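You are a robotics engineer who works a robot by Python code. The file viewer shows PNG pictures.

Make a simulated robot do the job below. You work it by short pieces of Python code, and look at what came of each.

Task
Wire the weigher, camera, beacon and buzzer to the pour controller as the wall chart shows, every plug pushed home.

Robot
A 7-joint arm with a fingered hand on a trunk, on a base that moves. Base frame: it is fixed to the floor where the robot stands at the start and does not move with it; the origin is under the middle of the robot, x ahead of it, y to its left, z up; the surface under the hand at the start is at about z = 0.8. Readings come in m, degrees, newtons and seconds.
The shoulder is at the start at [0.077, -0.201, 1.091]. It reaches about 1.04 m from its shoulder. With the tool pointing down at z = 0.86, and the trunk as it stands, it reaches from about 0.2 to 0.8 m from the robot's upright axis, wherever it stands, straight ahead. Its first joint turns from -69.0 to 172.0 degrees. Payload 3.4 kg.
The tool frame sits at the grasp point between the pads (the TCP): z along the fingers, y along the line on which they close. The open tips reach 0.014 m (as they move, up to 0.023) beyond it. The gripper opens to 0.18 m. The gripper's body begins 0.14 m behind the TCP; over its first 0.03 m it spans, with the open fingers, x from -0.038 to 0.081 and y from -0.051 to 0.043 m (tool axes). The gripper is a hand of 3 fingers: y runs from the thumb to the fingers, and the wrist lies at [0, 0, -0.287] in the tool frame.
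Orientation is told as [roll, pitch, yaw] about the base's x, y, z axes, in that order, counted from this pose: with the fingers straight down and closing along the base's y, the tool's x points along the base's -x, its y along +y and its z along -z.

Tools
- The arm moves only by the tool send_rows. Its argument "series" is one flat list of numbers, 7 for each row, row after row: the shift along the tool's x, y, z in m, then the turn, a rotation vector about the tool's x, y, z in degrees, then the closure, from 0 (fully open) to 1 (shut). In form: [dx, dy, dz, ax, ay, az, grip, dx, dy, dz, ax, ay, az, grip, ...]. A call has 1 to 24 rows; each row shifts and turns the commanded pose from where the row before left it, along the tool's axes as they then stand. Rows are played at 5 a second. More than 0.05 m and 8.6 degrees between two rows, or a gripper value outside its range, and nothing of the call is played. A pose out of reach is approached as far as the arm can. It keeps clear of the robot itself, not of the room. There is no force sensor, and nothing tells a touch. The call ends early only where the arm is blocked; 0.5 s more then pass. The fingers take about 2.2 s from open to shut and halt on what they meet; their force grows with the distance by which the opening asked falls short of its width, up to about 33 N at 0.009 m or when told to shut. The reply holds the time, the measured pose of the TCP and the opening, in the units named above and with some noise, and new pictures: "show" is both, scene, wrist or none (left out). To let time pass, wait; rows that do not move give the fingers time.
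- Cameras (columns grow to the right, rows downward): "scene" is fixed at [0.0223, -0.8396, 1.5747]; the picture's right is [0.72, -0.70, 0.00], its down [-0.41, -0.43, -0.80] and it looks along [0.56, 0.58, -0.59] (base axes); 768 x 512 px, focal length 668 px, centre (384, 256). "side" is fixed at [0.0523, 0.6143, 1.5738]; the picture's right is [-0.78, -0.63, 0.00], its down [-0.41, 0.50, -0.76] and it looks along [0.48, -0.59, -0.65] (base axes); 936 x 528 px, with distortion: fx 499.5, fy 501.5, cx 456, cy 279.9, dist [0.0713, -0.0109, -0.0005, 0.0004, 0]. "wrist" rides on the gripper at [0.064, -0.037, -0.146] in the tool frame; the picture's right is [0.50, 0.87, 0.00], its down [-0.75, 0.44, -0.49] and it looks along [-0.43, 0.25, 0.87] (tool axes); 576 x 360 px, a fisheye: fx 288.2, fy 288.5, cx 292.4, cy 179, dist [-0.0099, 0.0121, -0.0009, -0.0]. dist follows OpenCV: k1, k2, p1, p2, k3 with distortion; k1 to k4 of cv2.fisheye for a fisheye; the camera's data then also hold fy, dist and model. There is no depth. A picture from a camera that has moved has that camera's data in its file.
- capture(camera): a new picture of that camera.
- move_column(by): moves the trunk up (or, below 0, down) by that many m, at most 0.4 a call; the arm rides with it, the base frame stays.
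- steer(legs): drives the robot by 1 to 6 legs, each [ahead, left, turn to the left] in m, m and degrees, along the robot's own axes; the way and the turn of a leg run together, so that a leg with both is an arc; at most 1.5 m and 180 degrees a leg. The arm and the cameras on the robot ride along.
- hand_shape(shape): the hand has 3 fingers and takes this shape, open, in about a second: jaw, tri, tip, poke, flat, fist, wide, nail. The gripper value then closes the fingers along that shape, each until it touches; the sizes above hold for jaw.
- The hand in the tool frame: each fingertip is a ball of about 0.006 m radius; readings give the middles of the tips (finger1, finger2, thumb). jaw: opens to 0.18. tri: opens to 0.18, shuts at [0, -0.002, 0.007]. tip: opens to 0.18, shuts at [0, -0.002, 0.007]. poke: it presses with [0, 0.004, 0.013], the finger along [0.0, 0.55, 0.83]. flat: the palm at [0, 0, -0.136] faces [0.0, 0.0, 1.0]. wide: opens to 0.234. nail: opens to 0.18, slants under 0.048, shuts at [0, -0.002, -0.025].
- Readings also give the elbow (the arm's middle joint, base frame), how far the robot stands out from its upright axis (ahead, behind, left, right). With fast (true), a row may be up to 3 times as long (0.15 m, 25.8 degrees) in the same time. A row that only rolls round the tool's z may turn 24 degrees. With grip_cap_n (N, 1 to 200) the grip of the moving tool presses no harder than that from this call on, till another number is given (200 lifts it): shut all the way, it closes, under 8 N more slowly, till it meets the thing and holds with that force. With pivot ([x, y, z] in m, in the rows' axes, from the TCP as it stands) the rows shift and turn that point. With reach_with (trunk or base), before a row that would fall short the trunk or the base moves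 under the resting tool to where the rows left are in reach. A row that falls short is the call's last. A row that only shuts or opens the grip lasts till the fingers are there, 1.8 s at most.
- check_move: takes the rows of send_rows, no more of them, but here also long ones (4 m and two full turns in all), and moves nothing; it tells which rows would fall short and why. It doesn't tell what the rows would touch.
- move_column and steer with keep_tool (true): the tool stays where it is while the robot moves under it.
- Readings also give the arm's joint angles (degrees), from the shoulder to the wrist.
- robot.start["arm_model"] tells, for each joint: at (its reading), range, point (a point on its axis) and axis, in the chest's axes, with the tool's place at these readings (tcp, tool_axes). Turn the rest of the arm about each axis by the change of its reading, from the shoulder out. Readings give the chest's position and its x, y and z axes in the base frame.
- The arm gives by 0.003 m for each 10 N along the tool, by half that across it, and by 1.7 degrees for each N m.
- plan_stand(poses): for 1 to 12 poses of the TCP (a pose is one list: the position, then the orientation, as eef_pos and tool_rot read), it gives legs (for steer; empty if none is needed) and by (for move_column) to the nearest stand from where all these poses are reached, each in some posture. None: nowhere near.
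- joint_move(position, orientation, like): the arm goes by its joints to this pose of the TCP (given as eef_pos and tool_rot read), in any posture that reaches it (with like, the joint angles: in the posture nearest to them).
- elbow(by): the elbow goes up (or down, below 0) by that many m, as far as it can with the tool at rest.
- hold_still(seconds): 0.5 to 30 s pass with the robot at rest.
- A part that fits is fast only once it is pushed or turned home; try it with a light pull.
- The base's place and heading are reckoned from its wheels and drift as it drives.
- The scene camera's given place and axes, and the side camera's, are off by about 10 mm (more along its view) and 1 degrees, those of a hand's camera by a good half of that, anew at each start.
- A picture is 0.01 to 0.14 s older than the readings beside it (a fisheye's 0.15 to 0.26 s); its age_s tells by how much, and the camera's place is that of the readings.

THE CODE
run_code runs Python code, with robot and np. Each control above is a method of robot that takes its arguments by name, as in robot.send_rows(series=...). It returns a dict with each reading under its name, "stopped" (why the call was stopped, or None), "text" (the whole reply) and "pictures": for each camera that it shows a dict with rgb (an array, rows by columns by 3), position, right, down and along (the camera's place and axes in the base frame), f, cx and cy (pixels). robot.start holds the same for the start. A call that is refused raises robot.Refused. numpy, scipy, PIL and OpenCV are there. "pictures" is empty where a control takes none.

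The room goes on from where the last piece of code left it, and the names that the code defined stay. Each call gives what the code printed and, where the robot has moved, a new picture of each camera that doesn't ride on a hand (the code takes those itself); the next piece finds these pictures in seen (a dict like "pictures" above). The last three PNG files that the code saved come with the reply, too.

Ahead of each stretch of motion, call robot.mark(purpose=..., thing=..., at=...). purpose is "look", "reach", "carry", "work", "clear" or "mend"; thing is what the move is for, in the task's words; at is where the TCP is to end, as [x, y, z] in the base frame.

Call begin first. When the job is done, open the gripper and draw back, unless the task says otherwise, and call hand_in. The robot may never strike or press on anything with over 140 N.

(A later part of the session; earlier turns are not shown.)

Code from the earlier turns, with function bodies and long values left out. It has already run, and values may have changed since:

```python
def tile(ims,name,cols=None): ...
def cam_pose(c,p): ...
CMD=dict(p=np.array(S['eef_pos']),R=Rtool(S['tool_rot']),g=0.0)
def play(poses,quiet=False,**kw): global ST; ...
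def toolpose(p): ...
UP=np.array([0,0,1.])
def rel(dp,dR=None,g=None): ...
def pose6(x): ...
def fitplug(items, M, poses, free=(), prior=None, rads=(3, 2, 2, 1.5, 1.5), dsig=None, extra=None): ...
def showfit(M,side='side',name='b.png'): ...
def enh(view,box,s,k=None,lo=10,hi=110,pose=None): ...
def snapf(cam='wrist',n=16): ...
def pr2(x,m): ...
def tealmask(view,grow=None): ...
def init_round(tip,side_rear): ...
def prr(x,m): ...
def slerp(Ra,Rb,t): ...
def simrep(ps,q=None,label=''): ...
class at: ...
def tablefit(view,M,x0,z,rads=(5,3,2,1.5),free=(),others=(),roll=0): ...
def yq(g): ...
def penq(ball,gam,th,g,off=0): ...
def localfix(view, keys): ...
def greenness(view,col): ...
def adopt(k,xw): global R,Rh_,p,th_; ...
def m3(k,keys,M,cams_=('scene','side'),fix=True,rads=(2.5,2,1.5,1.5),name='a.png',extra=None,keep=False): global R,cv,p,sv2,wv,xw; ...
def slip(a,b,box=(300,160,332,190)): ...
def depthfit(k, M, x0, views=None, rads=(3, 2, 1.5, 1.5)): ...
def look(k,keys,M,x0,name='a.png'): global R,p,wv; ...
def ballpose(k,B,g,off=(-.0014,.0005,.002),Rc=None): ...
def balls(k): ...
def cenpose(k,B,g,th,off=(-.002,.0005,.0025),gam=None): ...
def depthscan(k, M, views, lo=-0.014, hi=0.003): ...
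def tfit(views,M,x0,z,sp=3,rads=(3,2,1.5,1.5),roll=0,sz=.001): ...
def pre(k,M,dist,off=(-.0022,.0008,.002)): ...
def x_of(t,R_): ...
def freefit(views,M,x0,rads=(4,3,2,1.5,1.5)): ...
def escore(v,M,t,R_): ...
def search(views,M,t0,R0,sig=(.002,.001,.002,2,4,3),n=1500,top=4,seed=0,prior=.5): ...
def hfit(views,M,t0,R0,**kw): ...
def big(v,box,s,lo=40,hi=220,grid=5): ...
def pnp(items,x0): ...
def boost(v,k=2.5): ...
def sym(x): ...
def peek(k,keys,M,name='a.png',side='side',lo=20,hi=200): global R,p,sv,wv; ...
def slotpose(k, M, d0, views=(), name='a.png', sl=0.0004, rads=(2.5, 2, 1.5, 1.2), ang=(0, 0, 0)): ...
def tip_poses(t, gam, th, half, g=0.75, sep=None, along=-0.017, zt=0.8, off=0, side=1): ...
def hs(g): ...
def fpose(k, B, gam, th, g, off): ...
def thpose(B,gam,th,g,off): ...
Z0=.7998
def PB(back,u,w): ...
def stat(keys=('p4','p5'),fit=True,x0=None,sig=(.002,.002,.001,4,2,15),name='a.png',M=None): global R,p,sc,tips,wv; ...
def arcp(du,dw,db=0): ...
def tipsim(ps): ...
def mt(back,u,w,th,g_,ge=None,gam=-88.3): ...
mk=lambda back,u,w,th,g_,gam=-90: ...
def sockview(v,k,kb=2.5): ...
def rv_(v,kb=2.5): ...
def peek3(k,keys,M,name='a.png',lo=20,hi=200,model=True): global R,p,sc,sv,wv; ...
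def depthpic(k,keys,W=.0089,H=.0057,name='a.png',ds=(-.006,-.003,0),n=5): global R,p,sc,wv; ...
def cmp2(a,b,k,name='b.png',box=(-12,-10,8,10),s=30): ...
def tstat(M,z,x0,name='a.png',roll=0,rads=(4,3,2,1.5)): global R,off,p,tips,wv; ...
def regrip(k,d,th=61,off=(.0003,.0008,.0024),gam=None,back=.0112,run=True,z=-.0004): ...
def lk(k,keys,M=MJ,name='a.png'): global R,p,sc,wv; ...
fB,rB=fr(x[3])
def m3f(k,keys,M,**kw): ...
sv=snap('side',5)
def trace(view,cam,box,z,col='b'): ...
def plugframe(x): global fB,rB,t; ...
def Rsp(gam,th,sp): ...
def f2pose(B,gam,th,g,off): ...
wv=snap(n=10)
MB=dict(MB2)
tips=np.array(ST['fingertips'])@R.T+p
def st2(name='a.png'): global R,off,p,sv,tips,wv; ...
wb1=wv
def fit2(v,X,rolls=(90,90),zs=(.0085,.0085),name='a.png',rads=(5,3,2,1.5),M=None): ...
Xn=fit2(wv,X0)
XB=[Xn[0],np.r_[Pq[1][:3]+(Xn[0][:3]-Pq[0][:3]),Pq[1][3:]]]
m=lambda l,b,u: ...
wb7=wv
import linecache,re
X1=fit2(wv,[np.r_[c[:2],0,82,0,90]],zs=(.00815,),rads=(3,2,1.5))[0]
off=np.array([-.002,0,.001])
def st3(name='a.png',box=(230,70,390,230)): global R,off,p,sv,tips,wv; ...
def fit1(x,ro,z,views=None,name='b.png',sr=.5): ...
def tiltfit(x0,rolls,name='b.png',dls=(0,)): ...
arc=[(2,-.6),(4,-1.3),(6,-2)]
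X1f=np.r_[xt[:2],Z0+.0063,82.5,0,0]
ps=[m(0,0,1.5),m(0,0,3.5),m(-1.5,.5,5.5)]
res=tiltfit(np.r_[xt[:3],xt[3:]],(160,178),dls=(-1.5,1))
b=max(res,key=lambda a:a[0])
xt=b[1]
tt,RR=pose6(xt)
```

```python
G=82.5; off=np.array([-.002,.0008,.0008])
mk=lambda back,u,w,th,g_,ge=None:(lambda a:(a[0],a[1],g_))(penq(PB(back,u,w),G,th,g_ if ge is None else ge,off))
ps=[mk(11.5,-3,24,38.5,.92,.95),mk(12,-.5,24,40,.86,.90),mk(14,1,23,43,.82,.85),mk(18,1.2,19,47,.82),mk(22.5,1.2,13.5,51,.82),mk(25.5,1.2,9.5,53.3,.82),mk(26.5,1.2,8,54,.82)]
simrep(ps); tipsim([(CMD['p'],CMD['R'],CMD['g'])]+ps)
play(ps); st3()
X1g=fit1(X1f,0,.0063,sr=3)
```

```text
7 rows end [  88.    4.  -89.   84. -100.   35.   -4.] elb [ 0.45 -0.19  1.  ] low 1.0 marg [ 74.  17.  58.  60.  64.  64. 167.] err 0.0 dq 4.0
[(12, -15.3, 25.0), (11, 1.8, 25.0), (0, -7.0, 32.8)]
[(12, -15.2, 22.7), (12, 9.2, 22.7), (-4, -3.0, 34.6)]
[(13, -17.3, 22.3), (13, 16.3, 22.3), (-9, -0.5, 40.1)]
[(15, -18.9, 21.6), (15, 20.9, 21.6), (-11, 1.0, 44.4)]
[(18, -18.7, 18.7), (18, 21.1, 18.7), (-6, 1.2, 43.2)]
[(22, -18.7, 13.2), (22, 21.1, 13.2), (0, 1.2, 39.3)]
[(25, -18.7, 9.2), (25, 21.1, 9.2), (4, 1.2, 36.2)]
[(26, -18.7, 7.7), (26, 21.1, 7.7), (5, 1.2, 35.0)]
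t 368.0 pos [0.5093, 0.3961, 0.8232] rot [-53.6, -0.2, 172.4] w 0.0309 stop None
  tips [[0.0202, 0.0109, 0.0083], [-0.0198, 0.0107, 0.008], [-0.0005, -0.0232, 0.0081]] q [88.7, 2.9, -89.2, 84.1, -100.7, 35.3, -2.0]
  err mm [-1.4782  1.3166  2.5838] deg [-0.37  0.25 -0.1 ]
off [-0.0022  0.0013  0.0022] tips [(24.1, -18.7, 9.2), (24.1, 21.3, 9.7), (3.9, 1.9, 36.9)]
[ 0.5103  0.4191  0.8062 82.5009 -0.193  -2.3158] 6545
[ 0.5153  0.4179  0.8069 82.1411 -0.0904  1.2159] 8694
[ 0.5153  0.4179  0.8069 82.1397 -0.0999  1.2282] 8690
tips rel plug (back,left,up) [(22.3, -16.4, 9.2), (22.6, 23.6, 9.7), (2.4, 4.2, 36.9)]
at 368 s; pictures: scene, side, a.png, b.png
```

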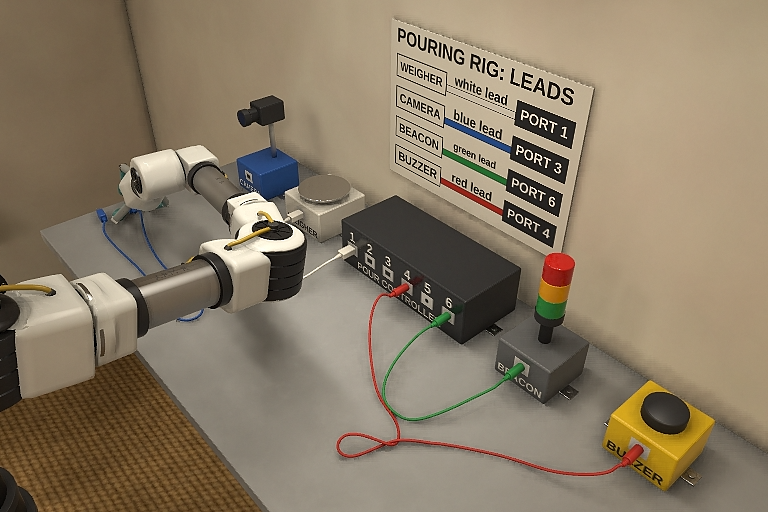

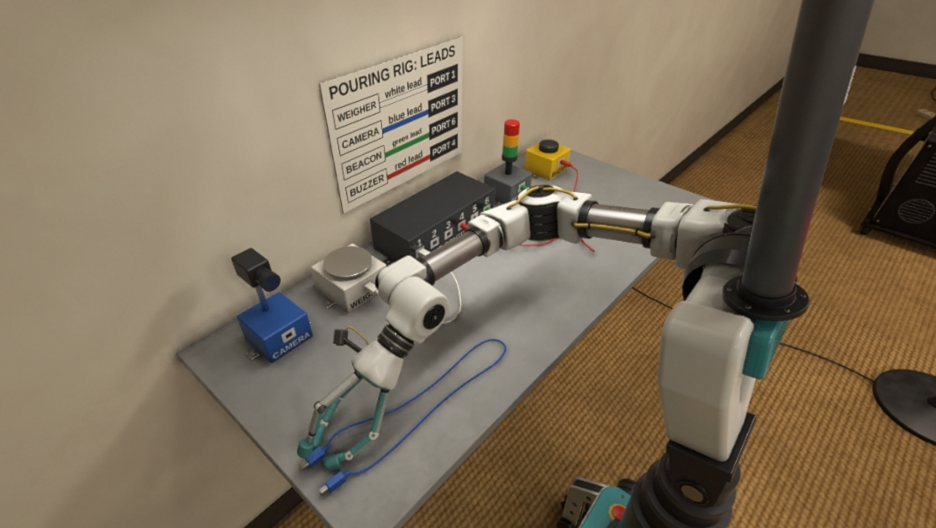

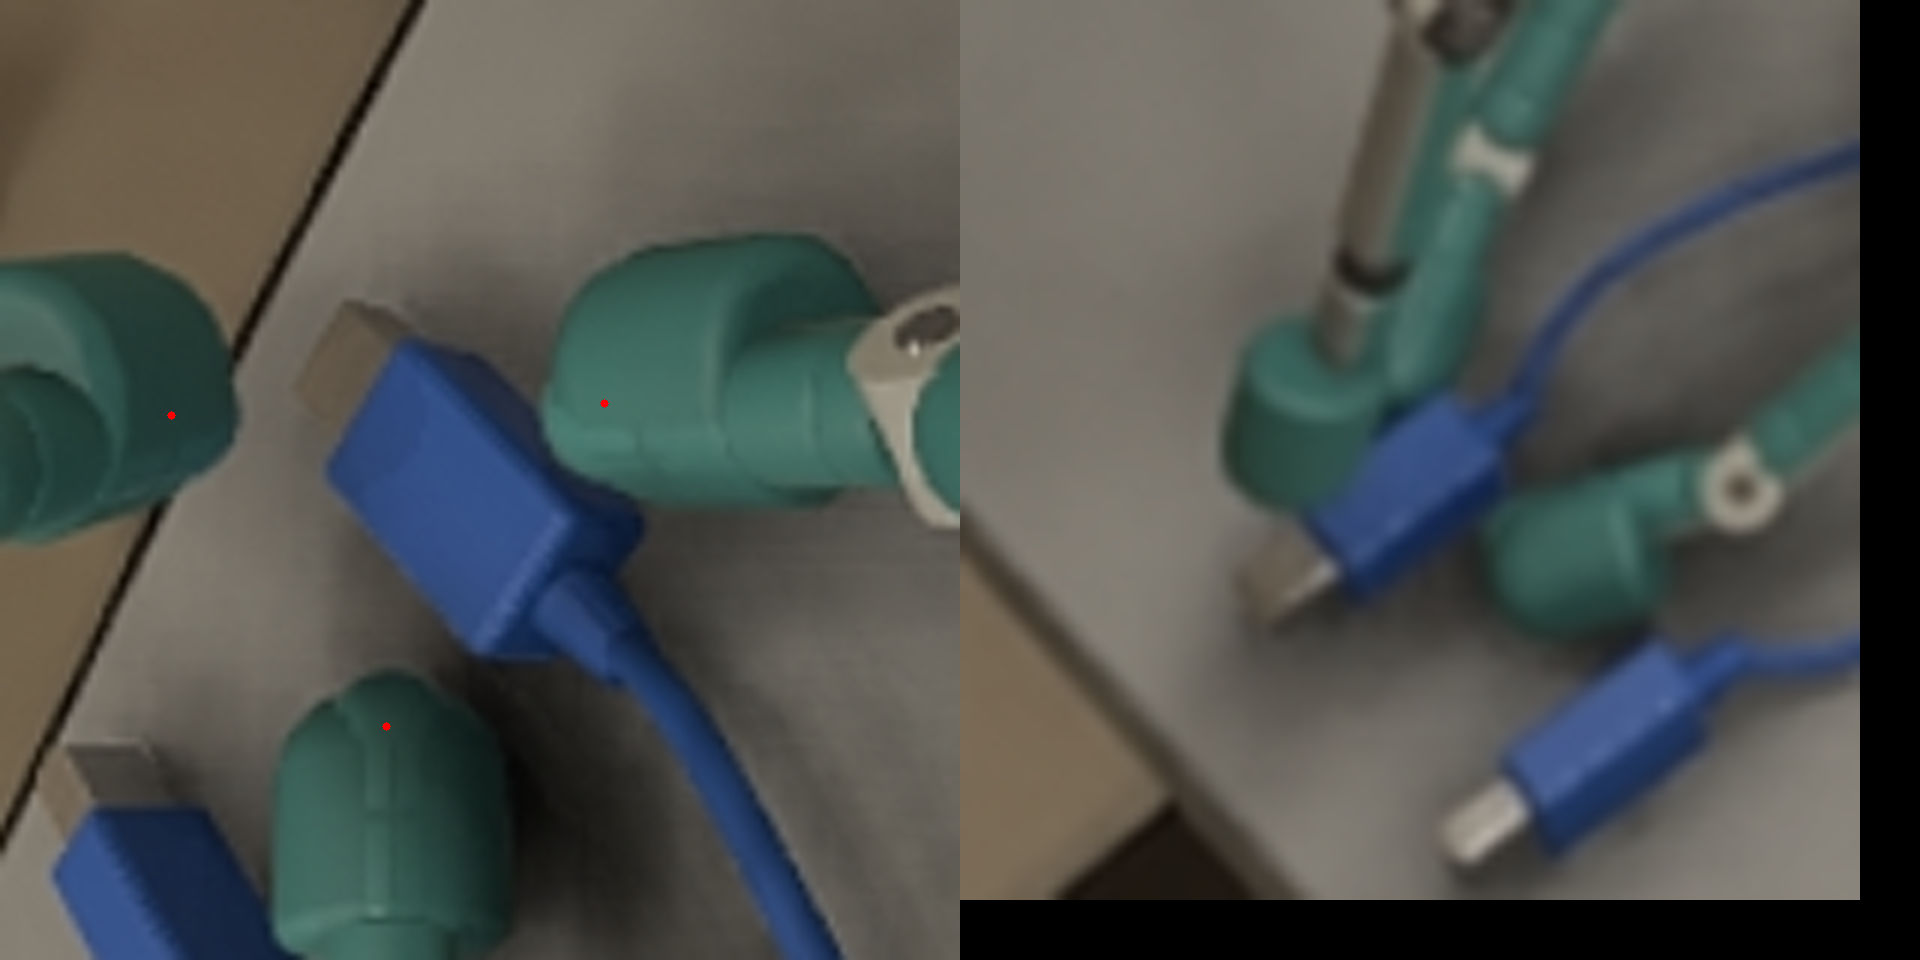

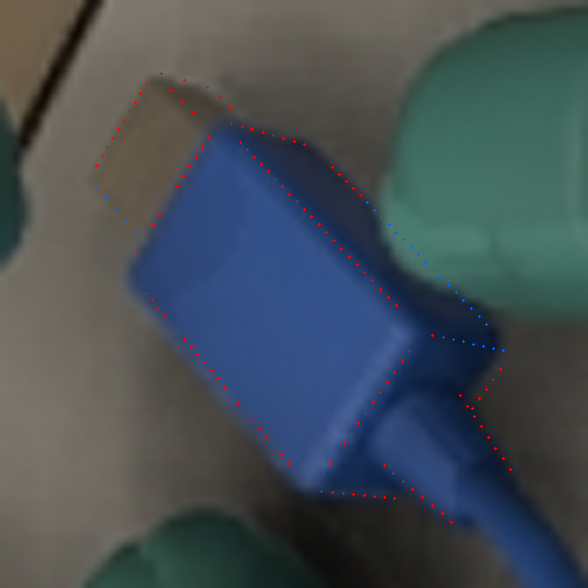

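```python
wflat=wv
pr=lambda x,m:np.r_[x[4]/.5,x[5]/1.5,(x[2]-Z0-m['H']/2)/.001,x[10]/.5,(x[11]-90)/1,(x[8]-Z0-m['W']/2)/.001,x[16]/.5,(x[17]-90)/1,(x[14]-Z0-m['W']/2)/.001]
Pq,MB4,sd,ims=fitplug([(boost(wflat,1.5),0),(boost(sv,1.5),0),(boost(wb7,1.5),1),(boost(wb1,1.5),2)],MB,[X1g,X1,Xn[0]],free=('L','W','H','l','w','h'),prior=pr,rads=(2,1.5,1.2),dsig=.002)
print(Pq.round(4),{k:(round(float(v)*1e3,2) if not isinstance(v,str) else v) for k,v in MB4.items()},(sd[18:24]*1e3).round(2)); tile(ims,'a.png',2)
```

```text
[[ 0.5141  0.419   0.8059 82.8271 -0.1619 -1.0295]
 [ 0.5015  0.422   0.8091 80.9972 -0.1572 87.2931]
 [ 0.4929  0.4221  0.8085 82.2387  0.2364 89.997 ]] {'kind': 'box', 'L': 29.87, 'W': 17.65, 'H': 12.11, 'rb': 0.51, 'l': 12.18, 'w': 12.36, 'h': 7.62, 'Lr': 10.0, 'r0': 4.3, 'r1': 2.95} [0.21 0.18 0.13 0.17 0.39 0.2 ]
at 368 s; pictures: a.png
```

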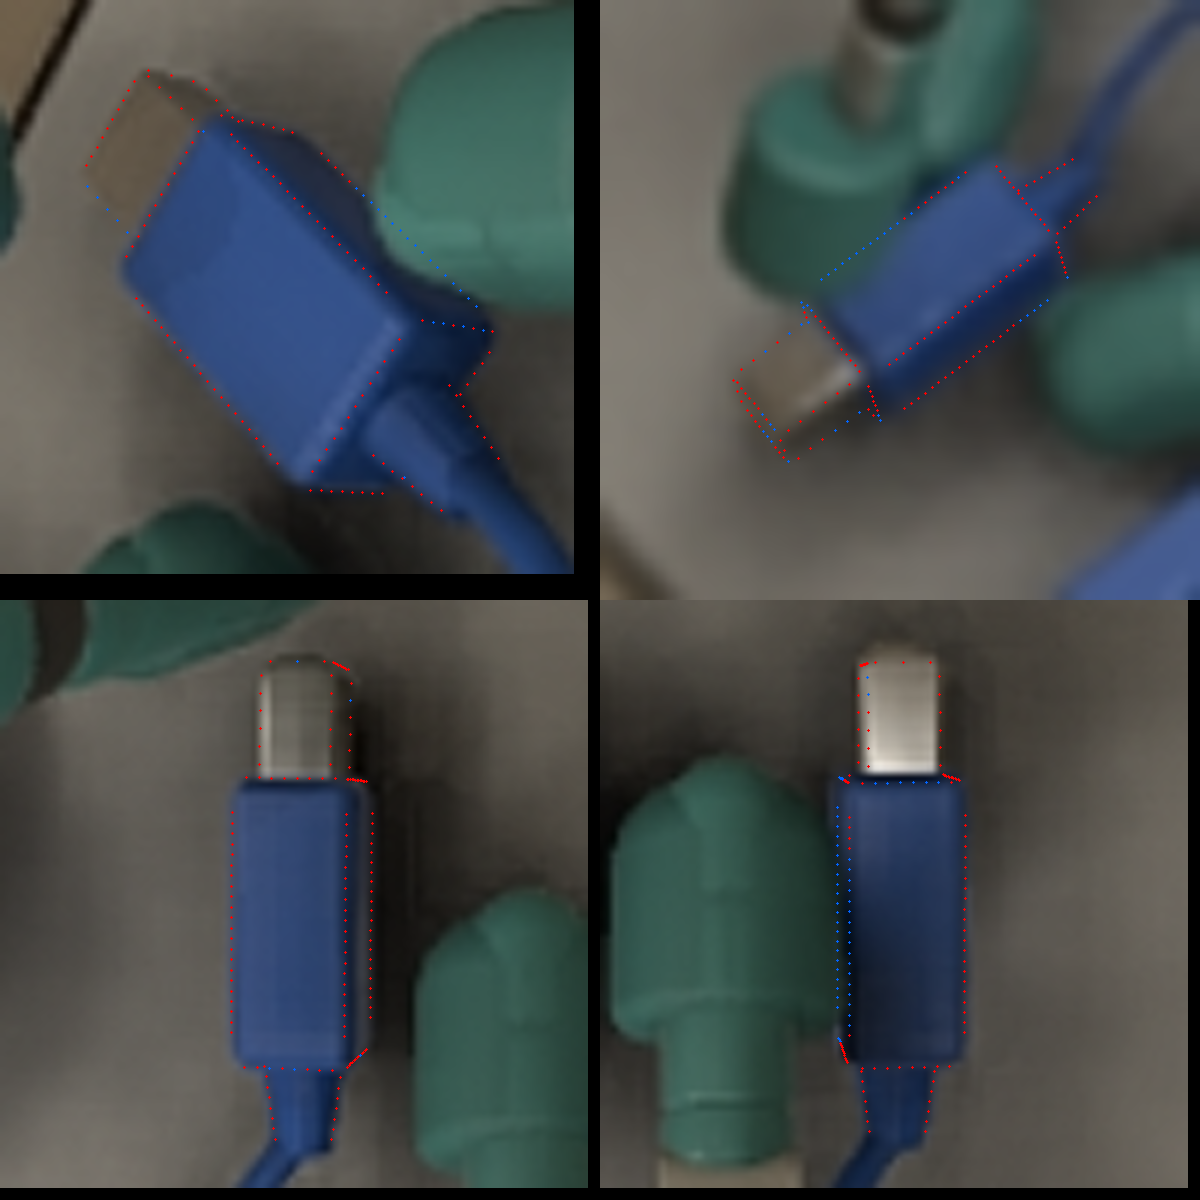

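```python
MB.update(L=.030,W=.0178,H=.0123,l=.0125,w=.012,h=.0078)
X1g=fit1(Pq[0],0,.0062,sr=2)
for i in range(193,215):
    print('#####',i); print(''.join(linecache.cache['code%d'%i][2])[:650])
```

```text
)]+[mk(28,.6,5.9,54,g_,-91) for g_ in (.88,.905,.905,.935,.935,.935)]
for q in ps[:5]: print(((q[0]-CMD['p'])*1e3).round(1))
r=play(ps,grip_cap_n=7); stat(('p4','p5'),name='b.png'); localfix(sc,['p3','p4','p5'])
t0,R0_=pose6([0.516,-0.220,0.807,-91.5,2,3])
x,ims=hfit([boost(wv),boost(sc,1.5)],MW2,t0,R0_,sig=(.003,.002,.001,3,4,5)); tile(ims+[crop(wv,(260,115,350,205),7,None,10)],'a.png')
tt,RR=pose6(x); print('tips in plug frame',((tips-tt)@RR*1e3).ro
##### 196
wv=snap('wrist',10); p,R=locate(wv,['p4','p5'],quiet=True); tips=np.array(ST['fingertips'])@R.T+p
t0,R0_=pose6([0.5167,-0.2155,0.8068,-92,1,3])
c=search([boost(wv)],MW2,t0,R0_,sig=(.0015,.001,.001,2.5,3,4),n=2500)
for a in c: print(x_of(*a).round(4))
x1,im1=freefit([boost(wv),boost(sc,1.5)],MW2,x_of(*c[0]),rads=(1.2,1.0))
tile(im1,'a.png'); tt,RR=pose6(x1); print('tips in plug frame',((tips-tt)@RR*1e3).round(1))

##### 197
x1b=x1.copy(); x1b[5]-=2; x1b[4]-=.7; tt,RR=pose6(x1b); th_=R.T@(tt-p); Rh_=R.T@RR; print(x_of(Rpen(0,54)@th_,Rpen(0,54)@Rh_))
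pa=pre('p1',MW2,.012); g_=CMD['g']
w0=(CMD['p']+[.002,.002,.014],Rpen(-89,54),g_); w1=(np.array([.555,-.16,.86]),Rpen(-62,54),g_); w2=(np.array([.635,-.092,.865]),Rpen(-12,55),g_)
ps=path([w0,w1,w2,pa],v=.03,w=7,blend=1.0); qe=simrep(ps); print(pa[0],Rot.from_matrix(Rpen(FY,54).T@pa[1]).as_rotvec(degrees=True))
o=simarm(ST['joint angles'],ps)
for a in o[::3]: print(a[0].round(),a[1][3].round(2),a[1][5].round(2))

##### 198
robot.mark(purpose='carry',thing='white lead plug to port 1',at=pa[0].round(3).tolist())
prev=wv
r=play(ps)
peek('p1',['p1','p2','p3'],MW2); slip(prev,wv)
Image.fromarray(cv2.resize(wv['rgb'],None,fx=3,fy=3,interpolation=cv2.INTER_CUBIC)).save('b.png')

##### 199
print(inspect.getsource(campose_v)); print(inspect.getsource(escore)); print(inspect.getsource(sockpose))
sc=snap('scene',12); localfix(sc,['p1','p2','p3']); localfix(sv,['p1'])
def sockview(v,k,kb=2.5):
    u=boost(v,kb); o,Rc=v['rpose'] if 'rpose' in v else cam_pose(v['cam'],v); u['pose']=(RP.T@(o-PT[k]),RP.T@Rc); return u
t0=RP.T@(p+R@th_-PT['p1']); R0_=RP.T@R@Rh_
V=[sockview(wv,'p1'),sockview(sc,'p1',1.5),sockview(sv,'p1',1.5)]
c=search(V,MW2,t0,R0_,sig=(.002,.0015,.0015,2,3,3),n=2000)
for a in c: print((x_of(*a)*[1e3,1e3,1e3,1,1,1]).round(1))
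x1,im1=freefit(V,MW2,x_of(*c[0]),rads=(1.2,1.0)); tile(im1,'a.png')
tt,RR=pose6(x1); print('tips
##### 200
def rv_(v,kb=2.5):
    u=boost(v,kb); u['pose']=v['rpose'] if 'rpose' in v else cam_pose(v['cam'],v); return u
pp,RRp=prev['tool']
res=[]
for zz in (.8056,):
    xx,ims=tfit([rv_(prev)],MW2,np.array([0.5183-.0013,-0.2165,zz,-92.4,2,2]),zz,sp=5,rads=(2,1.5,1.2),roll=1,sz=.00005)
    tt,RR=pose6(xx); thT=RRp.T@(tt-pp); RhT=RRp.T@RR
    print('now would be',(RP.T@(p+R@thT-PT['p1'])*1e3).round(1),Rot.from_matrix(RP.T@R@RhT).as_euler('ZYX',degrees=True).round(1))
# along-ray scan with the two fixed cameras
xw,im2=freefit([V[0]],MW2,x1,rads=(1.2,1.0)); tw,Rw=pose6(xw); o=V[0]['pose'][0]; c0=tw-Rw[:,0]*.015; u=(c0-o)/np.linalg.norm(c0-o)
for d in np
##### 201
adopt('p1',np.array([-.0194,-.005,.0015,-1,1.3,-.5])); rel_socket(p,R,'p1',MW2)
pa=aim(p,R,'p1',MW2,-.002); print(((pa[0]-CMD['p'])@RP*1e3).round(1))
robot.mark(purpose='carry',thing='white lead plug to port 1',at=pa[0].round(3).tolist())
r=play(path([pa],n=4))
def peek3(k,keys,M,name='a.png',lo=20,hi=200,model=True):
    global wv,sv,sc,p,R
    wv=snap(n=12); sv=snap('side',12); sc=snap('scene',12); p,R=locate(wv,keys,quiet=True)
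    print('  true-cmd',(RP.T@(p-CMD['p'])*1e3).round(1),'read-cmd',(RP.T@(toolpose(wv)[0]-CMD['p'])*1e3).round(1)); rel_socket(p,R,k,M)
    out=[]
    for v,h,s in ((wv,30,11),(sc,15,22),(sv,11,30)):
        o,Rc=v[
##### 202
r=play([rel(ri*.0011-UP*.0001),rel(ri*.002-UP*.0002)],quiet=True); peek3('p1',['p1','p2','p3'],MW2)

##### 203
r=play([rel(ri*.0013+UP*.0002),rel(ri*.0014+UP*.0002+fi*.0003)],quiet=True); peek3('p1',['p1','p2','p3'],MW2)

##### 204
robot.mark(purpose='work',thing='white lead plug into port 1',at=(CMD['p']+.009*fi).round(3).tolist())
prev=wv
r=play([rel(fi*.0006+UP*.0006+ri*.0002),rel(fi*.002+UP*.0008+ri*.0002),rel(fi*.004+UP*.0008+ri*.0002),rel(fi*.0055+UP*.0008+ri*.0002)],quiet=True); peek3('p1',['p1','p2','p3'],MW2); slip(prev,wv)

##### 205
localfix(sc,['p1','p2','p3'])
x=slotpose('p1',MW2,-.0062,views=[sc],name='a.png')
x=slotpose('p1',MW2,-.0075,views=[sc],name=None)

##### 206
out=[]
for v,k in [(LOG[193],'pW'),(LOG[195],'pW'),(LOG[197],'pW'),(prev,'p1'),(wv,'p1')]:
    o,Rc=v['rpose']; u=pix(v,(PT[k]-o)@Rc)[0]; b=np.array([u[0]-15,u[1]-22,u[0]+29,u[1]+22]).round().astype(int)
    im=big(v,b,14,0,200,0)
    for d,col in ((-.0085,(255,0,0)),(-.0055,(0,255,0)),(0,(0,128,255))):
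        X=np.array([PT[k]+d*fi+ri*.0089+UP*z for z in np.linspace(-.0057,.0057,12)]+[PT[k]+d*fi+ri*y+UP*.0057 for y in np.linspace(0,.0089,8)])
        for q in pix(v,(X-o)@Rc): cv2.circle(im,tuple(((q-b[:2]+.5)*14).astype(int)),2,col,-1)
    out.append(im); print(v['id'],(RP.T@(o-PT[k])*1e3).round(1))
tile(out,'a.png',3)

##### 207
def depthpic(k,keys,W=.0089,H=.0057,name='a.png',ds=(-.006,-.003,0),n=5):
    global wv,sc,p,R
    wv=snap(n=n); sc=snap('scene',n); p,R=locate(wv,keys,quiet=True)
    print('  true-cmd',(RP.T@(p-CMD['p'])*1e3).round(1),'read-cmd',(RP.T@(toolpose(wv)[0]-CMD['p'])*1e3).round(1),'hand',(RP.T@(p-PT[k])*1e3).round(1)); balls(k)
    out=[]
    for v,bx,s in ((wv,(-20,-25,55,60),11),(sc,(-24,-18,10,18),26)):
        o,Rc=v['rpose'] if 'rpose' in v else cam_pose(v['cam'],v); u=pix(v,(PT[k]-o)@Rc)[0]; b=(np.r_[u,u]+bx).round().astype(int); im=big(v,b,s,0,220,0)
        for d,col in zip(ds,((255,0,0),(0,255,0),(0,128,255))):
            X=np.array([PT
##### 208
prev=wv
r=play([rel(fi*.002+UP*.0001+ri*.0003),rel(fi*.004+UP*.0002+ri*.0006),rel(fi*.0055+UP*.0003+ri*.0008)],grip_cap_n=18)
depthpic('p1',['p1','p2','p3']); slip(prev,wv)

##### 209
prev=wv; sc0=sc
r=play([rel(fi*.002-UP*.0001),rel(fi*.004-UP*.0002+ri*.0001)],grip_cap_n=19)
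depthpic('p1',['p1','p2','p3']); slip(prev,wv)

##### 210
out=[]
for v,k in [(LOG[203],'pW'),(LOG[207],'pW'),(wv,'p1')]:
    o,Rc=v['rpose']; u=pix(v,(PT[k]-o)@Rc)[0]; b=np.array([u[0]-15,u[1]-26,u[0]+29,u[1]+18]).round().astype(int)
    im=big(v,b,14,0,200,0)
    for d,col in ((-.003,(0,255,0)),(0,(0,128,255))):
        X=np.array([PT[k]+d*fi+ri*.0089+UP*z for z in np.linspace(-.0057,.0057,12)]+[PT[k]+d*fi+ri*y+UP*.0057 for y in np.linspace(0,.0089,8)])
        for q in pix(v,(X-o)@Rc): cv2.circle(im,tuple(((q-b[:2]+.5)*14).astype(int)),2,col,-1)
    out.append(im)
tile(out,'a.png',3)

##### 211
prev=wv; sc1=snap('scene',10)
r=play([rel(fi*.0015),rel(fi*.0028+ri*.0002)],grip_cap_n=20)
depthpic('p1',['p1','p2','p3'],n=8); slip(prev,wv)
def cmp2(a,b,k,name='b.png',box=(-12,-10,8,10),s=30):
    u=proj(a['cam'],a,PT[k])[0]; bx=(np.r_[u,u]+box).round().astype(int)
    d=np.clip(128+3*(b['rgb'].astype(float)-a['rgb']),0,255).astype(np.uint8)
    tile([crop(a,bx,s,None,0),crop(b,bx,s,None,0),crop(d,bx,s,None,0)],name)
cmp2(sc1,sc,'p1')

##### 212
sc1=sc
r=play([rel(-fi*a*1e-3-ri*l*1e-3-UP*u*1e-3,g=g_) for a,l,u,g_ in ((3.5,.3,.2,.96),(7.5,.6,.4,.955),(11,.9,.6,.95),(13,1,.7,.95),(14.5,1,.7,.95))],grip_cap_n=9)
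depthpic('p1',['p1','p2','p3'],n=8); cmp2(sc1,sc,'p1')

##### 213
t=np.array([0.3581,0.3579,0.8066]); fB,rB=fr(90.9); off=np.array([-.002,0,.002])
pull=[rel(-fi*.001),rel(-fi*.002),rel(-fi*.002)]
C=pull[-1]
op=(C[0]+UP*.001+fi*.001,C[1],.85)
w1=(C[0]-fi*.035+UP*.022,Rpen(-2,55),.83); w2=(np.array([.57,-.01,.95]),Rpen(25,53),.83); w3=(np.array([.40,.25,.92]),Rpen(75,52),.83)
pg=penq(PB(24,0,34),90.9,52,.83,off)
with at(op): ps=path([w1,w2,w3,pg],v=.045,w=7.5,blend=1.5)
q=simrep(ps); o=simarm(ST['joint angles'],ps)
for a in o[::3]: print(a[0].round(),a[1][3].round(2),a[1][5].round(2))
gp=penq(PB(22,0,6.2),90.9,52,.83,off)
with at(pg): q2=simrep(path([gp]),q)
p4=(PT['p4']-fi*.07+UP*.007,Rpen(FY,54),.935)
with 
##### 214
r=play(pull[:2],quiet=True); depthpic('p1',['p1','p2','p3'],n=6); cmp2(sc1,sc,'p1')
at 368 s; pictures: b.png
```

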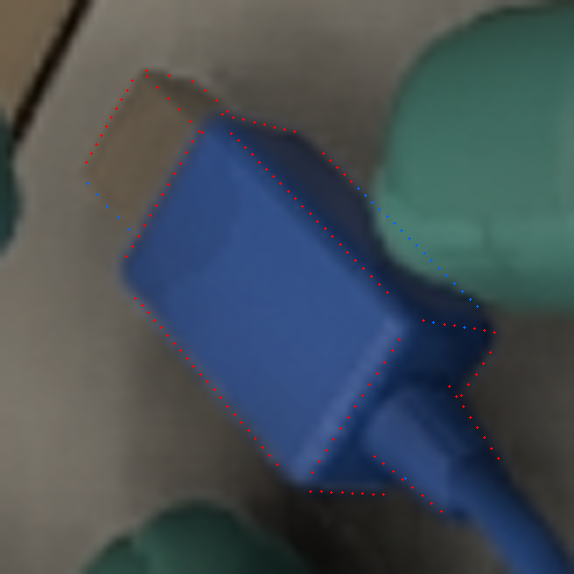

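```python
X1g=fit1(Pq[0],0,.0062,sr=2)
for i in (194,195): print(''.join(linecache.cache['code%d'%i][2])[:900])
print([np.array(r.get('fingertips',0)) for r in wflat['rd']][:1], wflat['rd'][0].keys())
```

```text
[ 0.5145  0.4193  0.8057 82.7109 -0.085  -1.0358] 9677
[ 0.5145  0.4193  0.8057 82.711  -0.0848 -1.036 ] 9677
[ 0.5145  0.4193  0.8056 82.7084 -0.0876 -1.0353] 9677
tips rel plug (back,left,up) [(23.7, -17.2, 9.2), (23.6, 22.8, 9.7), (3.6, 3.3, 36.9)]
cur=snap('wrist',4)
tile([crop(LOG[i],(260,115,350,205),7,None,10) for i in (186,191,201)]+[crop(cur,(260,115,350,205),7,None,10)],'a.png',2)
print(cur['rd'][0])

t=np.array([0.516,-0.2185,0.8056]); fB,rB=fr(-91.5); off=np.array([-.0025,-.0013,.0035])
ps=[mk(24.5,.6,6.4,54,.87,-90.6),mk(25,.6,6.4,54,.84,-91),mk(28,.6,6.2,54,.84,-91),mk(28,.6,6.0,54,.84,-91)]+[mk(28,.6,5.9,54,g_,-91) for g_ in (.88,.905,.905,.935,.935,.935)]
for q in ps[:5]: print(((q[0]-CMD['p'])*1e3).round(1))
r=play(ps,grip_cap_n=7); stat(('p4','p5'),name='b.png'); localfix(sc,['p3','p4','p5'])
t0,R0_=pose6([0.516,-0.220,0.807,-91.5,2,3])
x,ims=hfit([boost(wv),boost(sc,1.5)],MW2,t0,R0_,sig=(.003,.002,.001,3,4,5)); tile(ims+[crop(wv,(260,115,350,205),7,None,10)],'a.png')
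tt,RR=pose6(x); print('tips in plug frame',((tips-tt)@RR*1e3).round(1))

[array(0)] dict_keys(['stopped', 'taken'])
at 368 s; pictures: b.png
```

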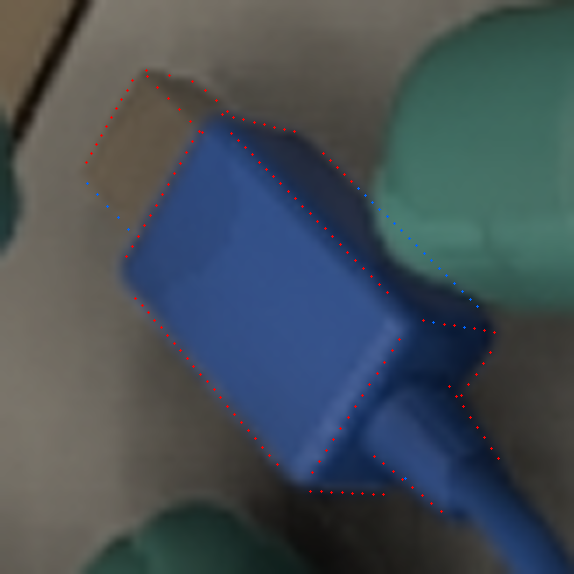

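```python
plugframe(X1g)
ps=[rel((rB*1.5-fB*2-UP*1.3)*1e-3,g=.82),rel((rB*2.6-fB*3.8-UP*2.6)*1e-3+fB*.0004,g=.835),rel((rB*2.6-fB*3.8-UP*3.3)*1e-3+fB*.0008,g=.845)]
play(ps); st3(); X1h=fit1(X1g,0,.0062,sr=2)
```

```text
t 369.4 pos [0.5111, 0.3914, 0.8188] rot [-53.6, -0.3, 172.3] w 0.027 stop None
  tips [[0.0188, 0.0101, 0.0072], [-0.0173, 0.0101, 0.0088], [-0.0002, -0.0198, 0.0075]] q [88.3, 3.5, -89.3, 84.2, -100.4, 35.1, -2.8]
  err mm [-1.8766 -0.0777  1.4838] deg [-0.36  0.35 -0.2 ]
off [-0.0026  0.0003  0.0017] tips [(28.1, -18.1, 6.7), (26.6, 18.0, 6.0), (10.0, 0.6, 30.7)]
[ 0.5128  0.4216  0.8056 82.7715 -0.2164 -0.7013] 9421
[ 0.5128  0.4216  0.8056 82.7723 -0.2151 -0.7008] 9422
[ 0.5177  0.4204  0.806  82.1299  0.1099  0.704 ] 4180
tips rel plug (back,left,up) [(30.2, -20.0, 6.7), (28.6, 16.1, 6.0), (12.1, -1.3, 30.7)]
at 369 s; pictures: scene, side, a.png, b.png
```

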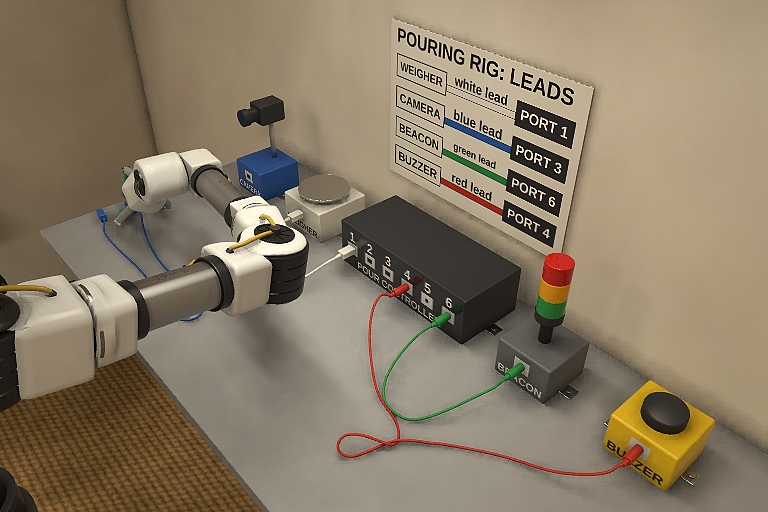

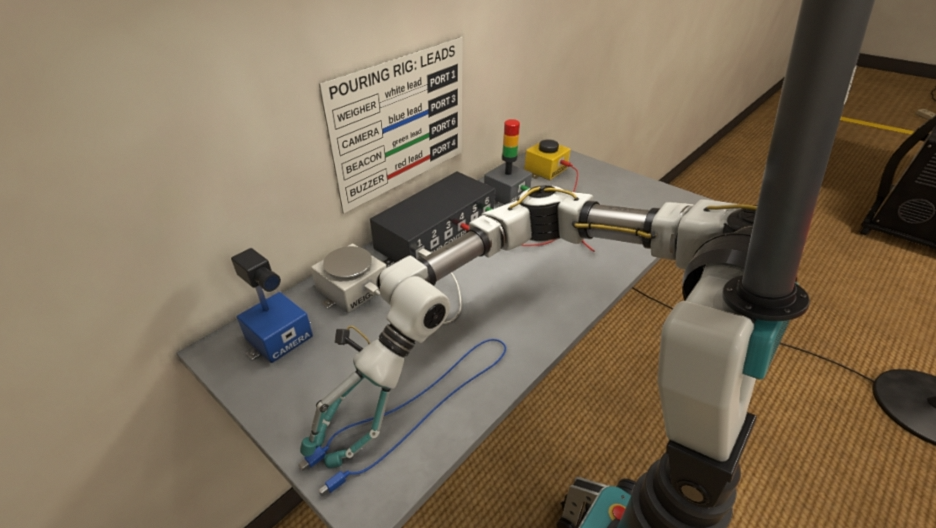

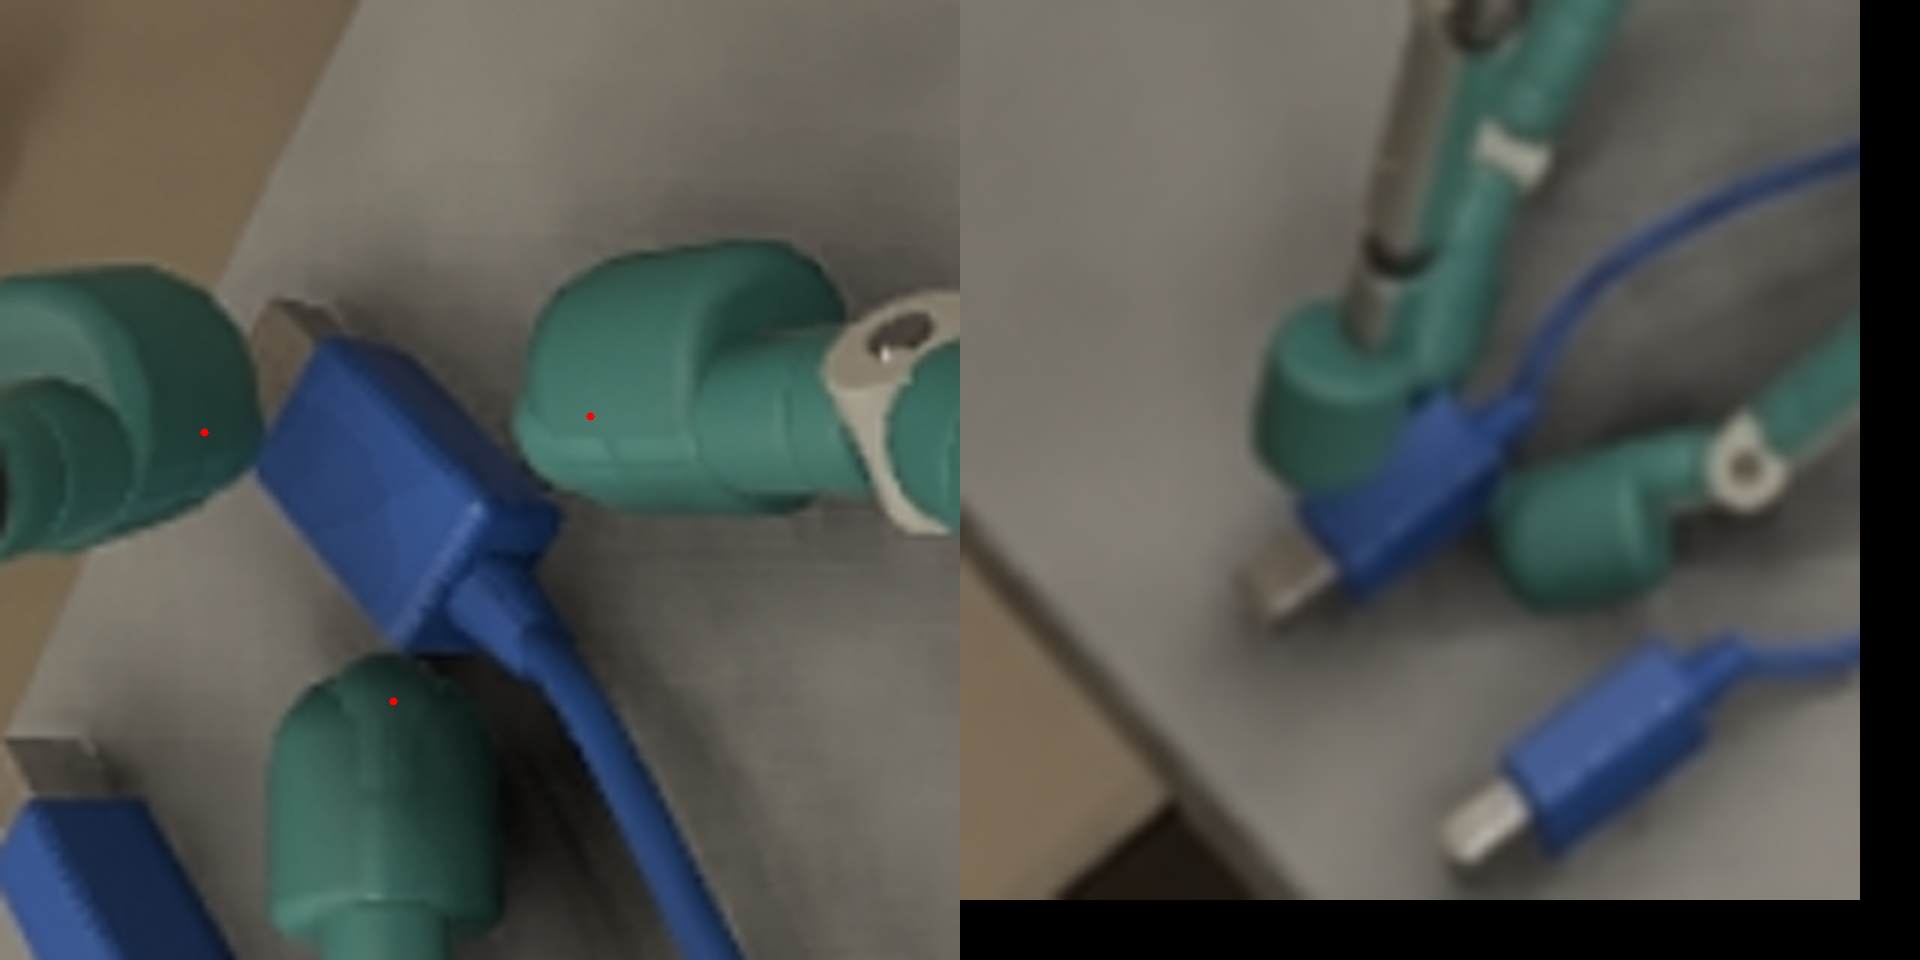

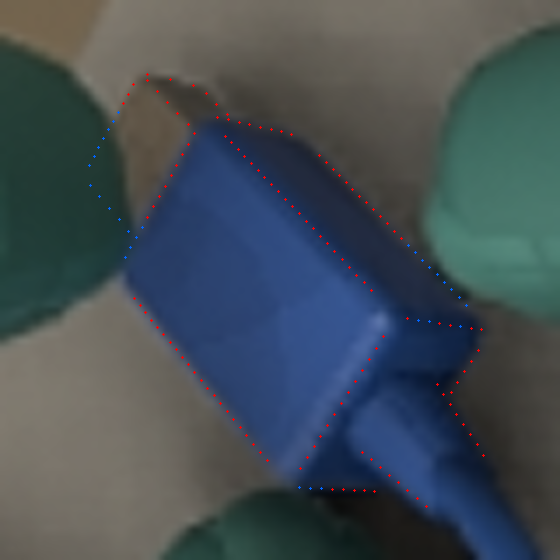

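```python
wflat2=wv
for v,x0 in ((wflat,X1g),(wflat2,X1h)):
    o,Rc=cam_pose('wrist',v); u=(x0[:3]-.015*fB-o); u/=np.linalg.norm(u); print('ray',u.round(2))
    for d in (-.004,0,.004):
        xx=x0.copy(); xx[:3]+=d*u
        pr=lambda x,m:np.r_[x[4]/.3,(x[5]+.9)/.5,(x[3]-82.7)/.5]
        Pp,_,sd,ims=fitplug([(boost(v,1.5),0)],MB,[xx],prior=pr,rads=(2,1.5,1.2,1.2)); print(Pp[0].round(4),(sd[:3]*1e3).round(2))
    print(toolpose(v)[0])
# hand motion from the table's texture and b2
X2a=fit2(wflat,[np.r_[XB[1][:3],81,0,90]],zs=(.0089,),rads=(5,4,3,2,1.5),name='a.png')
X2b=fit2(wflat2,[np.r_[XB[1][:3],81,0,90]],zs=(.0089,),rads=(5,4,3,2,1.5),name='b.png')
```

```text
ray [-0.25  0.62 -0.74]
[ 0.5143  0.4199  0.805  82.591  -0.1168 -0.9089] [0.17 0.45 0.49]
[ 0.5143  0.4199  0.805  82.5904 -0.1171 -0.9085] [0.17 0.45 0.49]
[ 0.5143  0.4199  0.805  82.5895 -0.1173 -0.9084] [0.17 0.45 0.49]
[0.5085 0.396  0.8228]
ray [-0.27  0.65 -0.71]
[ 0.5127  0.422   0.8051 82.7052 -0.1761 -0.8627] [0.18 0.47 0.47]
[ 0.5127  0.422   0.8051 82.7049 -0.1761 -0.8628] [0.18 0.47 0.47]
[ 0.5127  0.422   0.8051 82.7046 -0.1761 -0.8628] [0.18 0.47 0.47]
[0.5103 0.3918 0.819 ]
[ 0.4524  0.4271  0.8082 80.0397  0.0077 90.1147]
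[ 0.4503  0.4299  0.8081 79.4703 -0.2259 90.1749]
at 369 s; pictures: a.png, b.png
```

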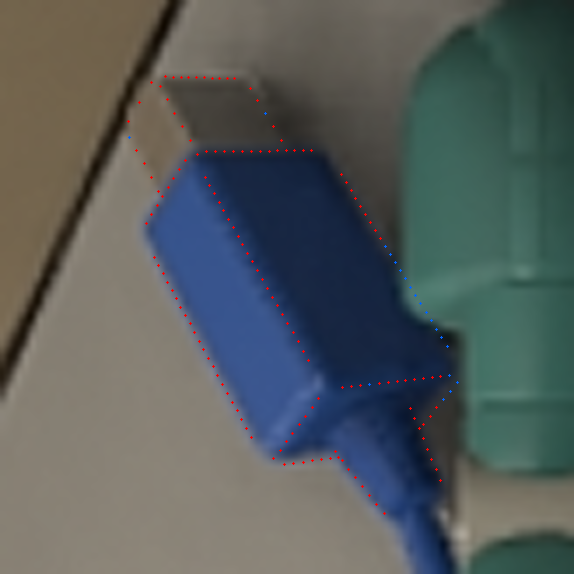

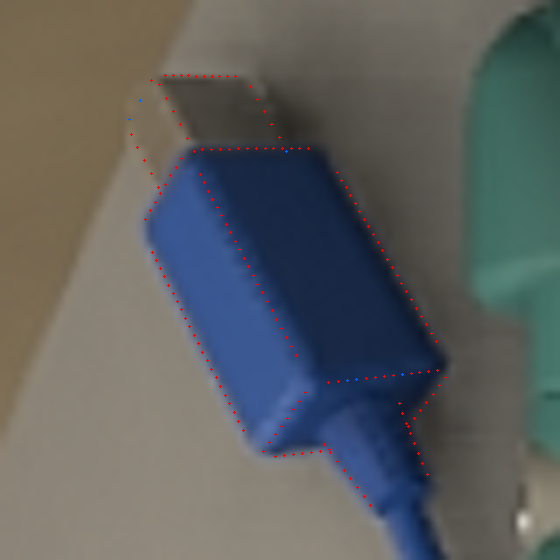

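```python
ps=[m(1.3,-1.2,0),m(2.5,-2.4,0)]
play(ps); st3(); X1h=fit1(X1g,0,.0060,sr=2)
```

```text
t 370.3 pos [0.5075, 0.3959, 0.8185] rot [-53.6, -0.3, 172.4] w 0.0277 stop None
  tips [[0.0181, 0.0087, 0.0071], [-0.0169, 0.0097, 0.0066], [-0.0002, -0.0198, 0.0075]] q [88.3, 3.1, -89.4, 84.1, -101.0, 35.1, -2.1]
  err mm [-3.3013  1.7245  1.1838] deg [-0.36  0.35 -0.1 ]
off [-0.0035  0.0003  0.0003] tips [(25.1, -14.1, 6.5), (25.9, 21.0, 6.2), (7.8, 4.0, 29.3)]
[ 0.5127  0.4206  0.8054 82.7219 -0.0362 -0.2469] 9794
[ 0.5127  0.4206  0.8054 82.7218 -0.0359 -0.2456] 9794
[ 0.5172  0.4195  0.8058 82.0677  0.1617  0.7537] 4245
tips rel plug (back,left,up) [(26.2, -16.0, 6.5), (27.0, 19.0, 6.2), (8.8, 2.0, 29.3)]
at 370 s; pictures: scene, side, a.png, b.png
```

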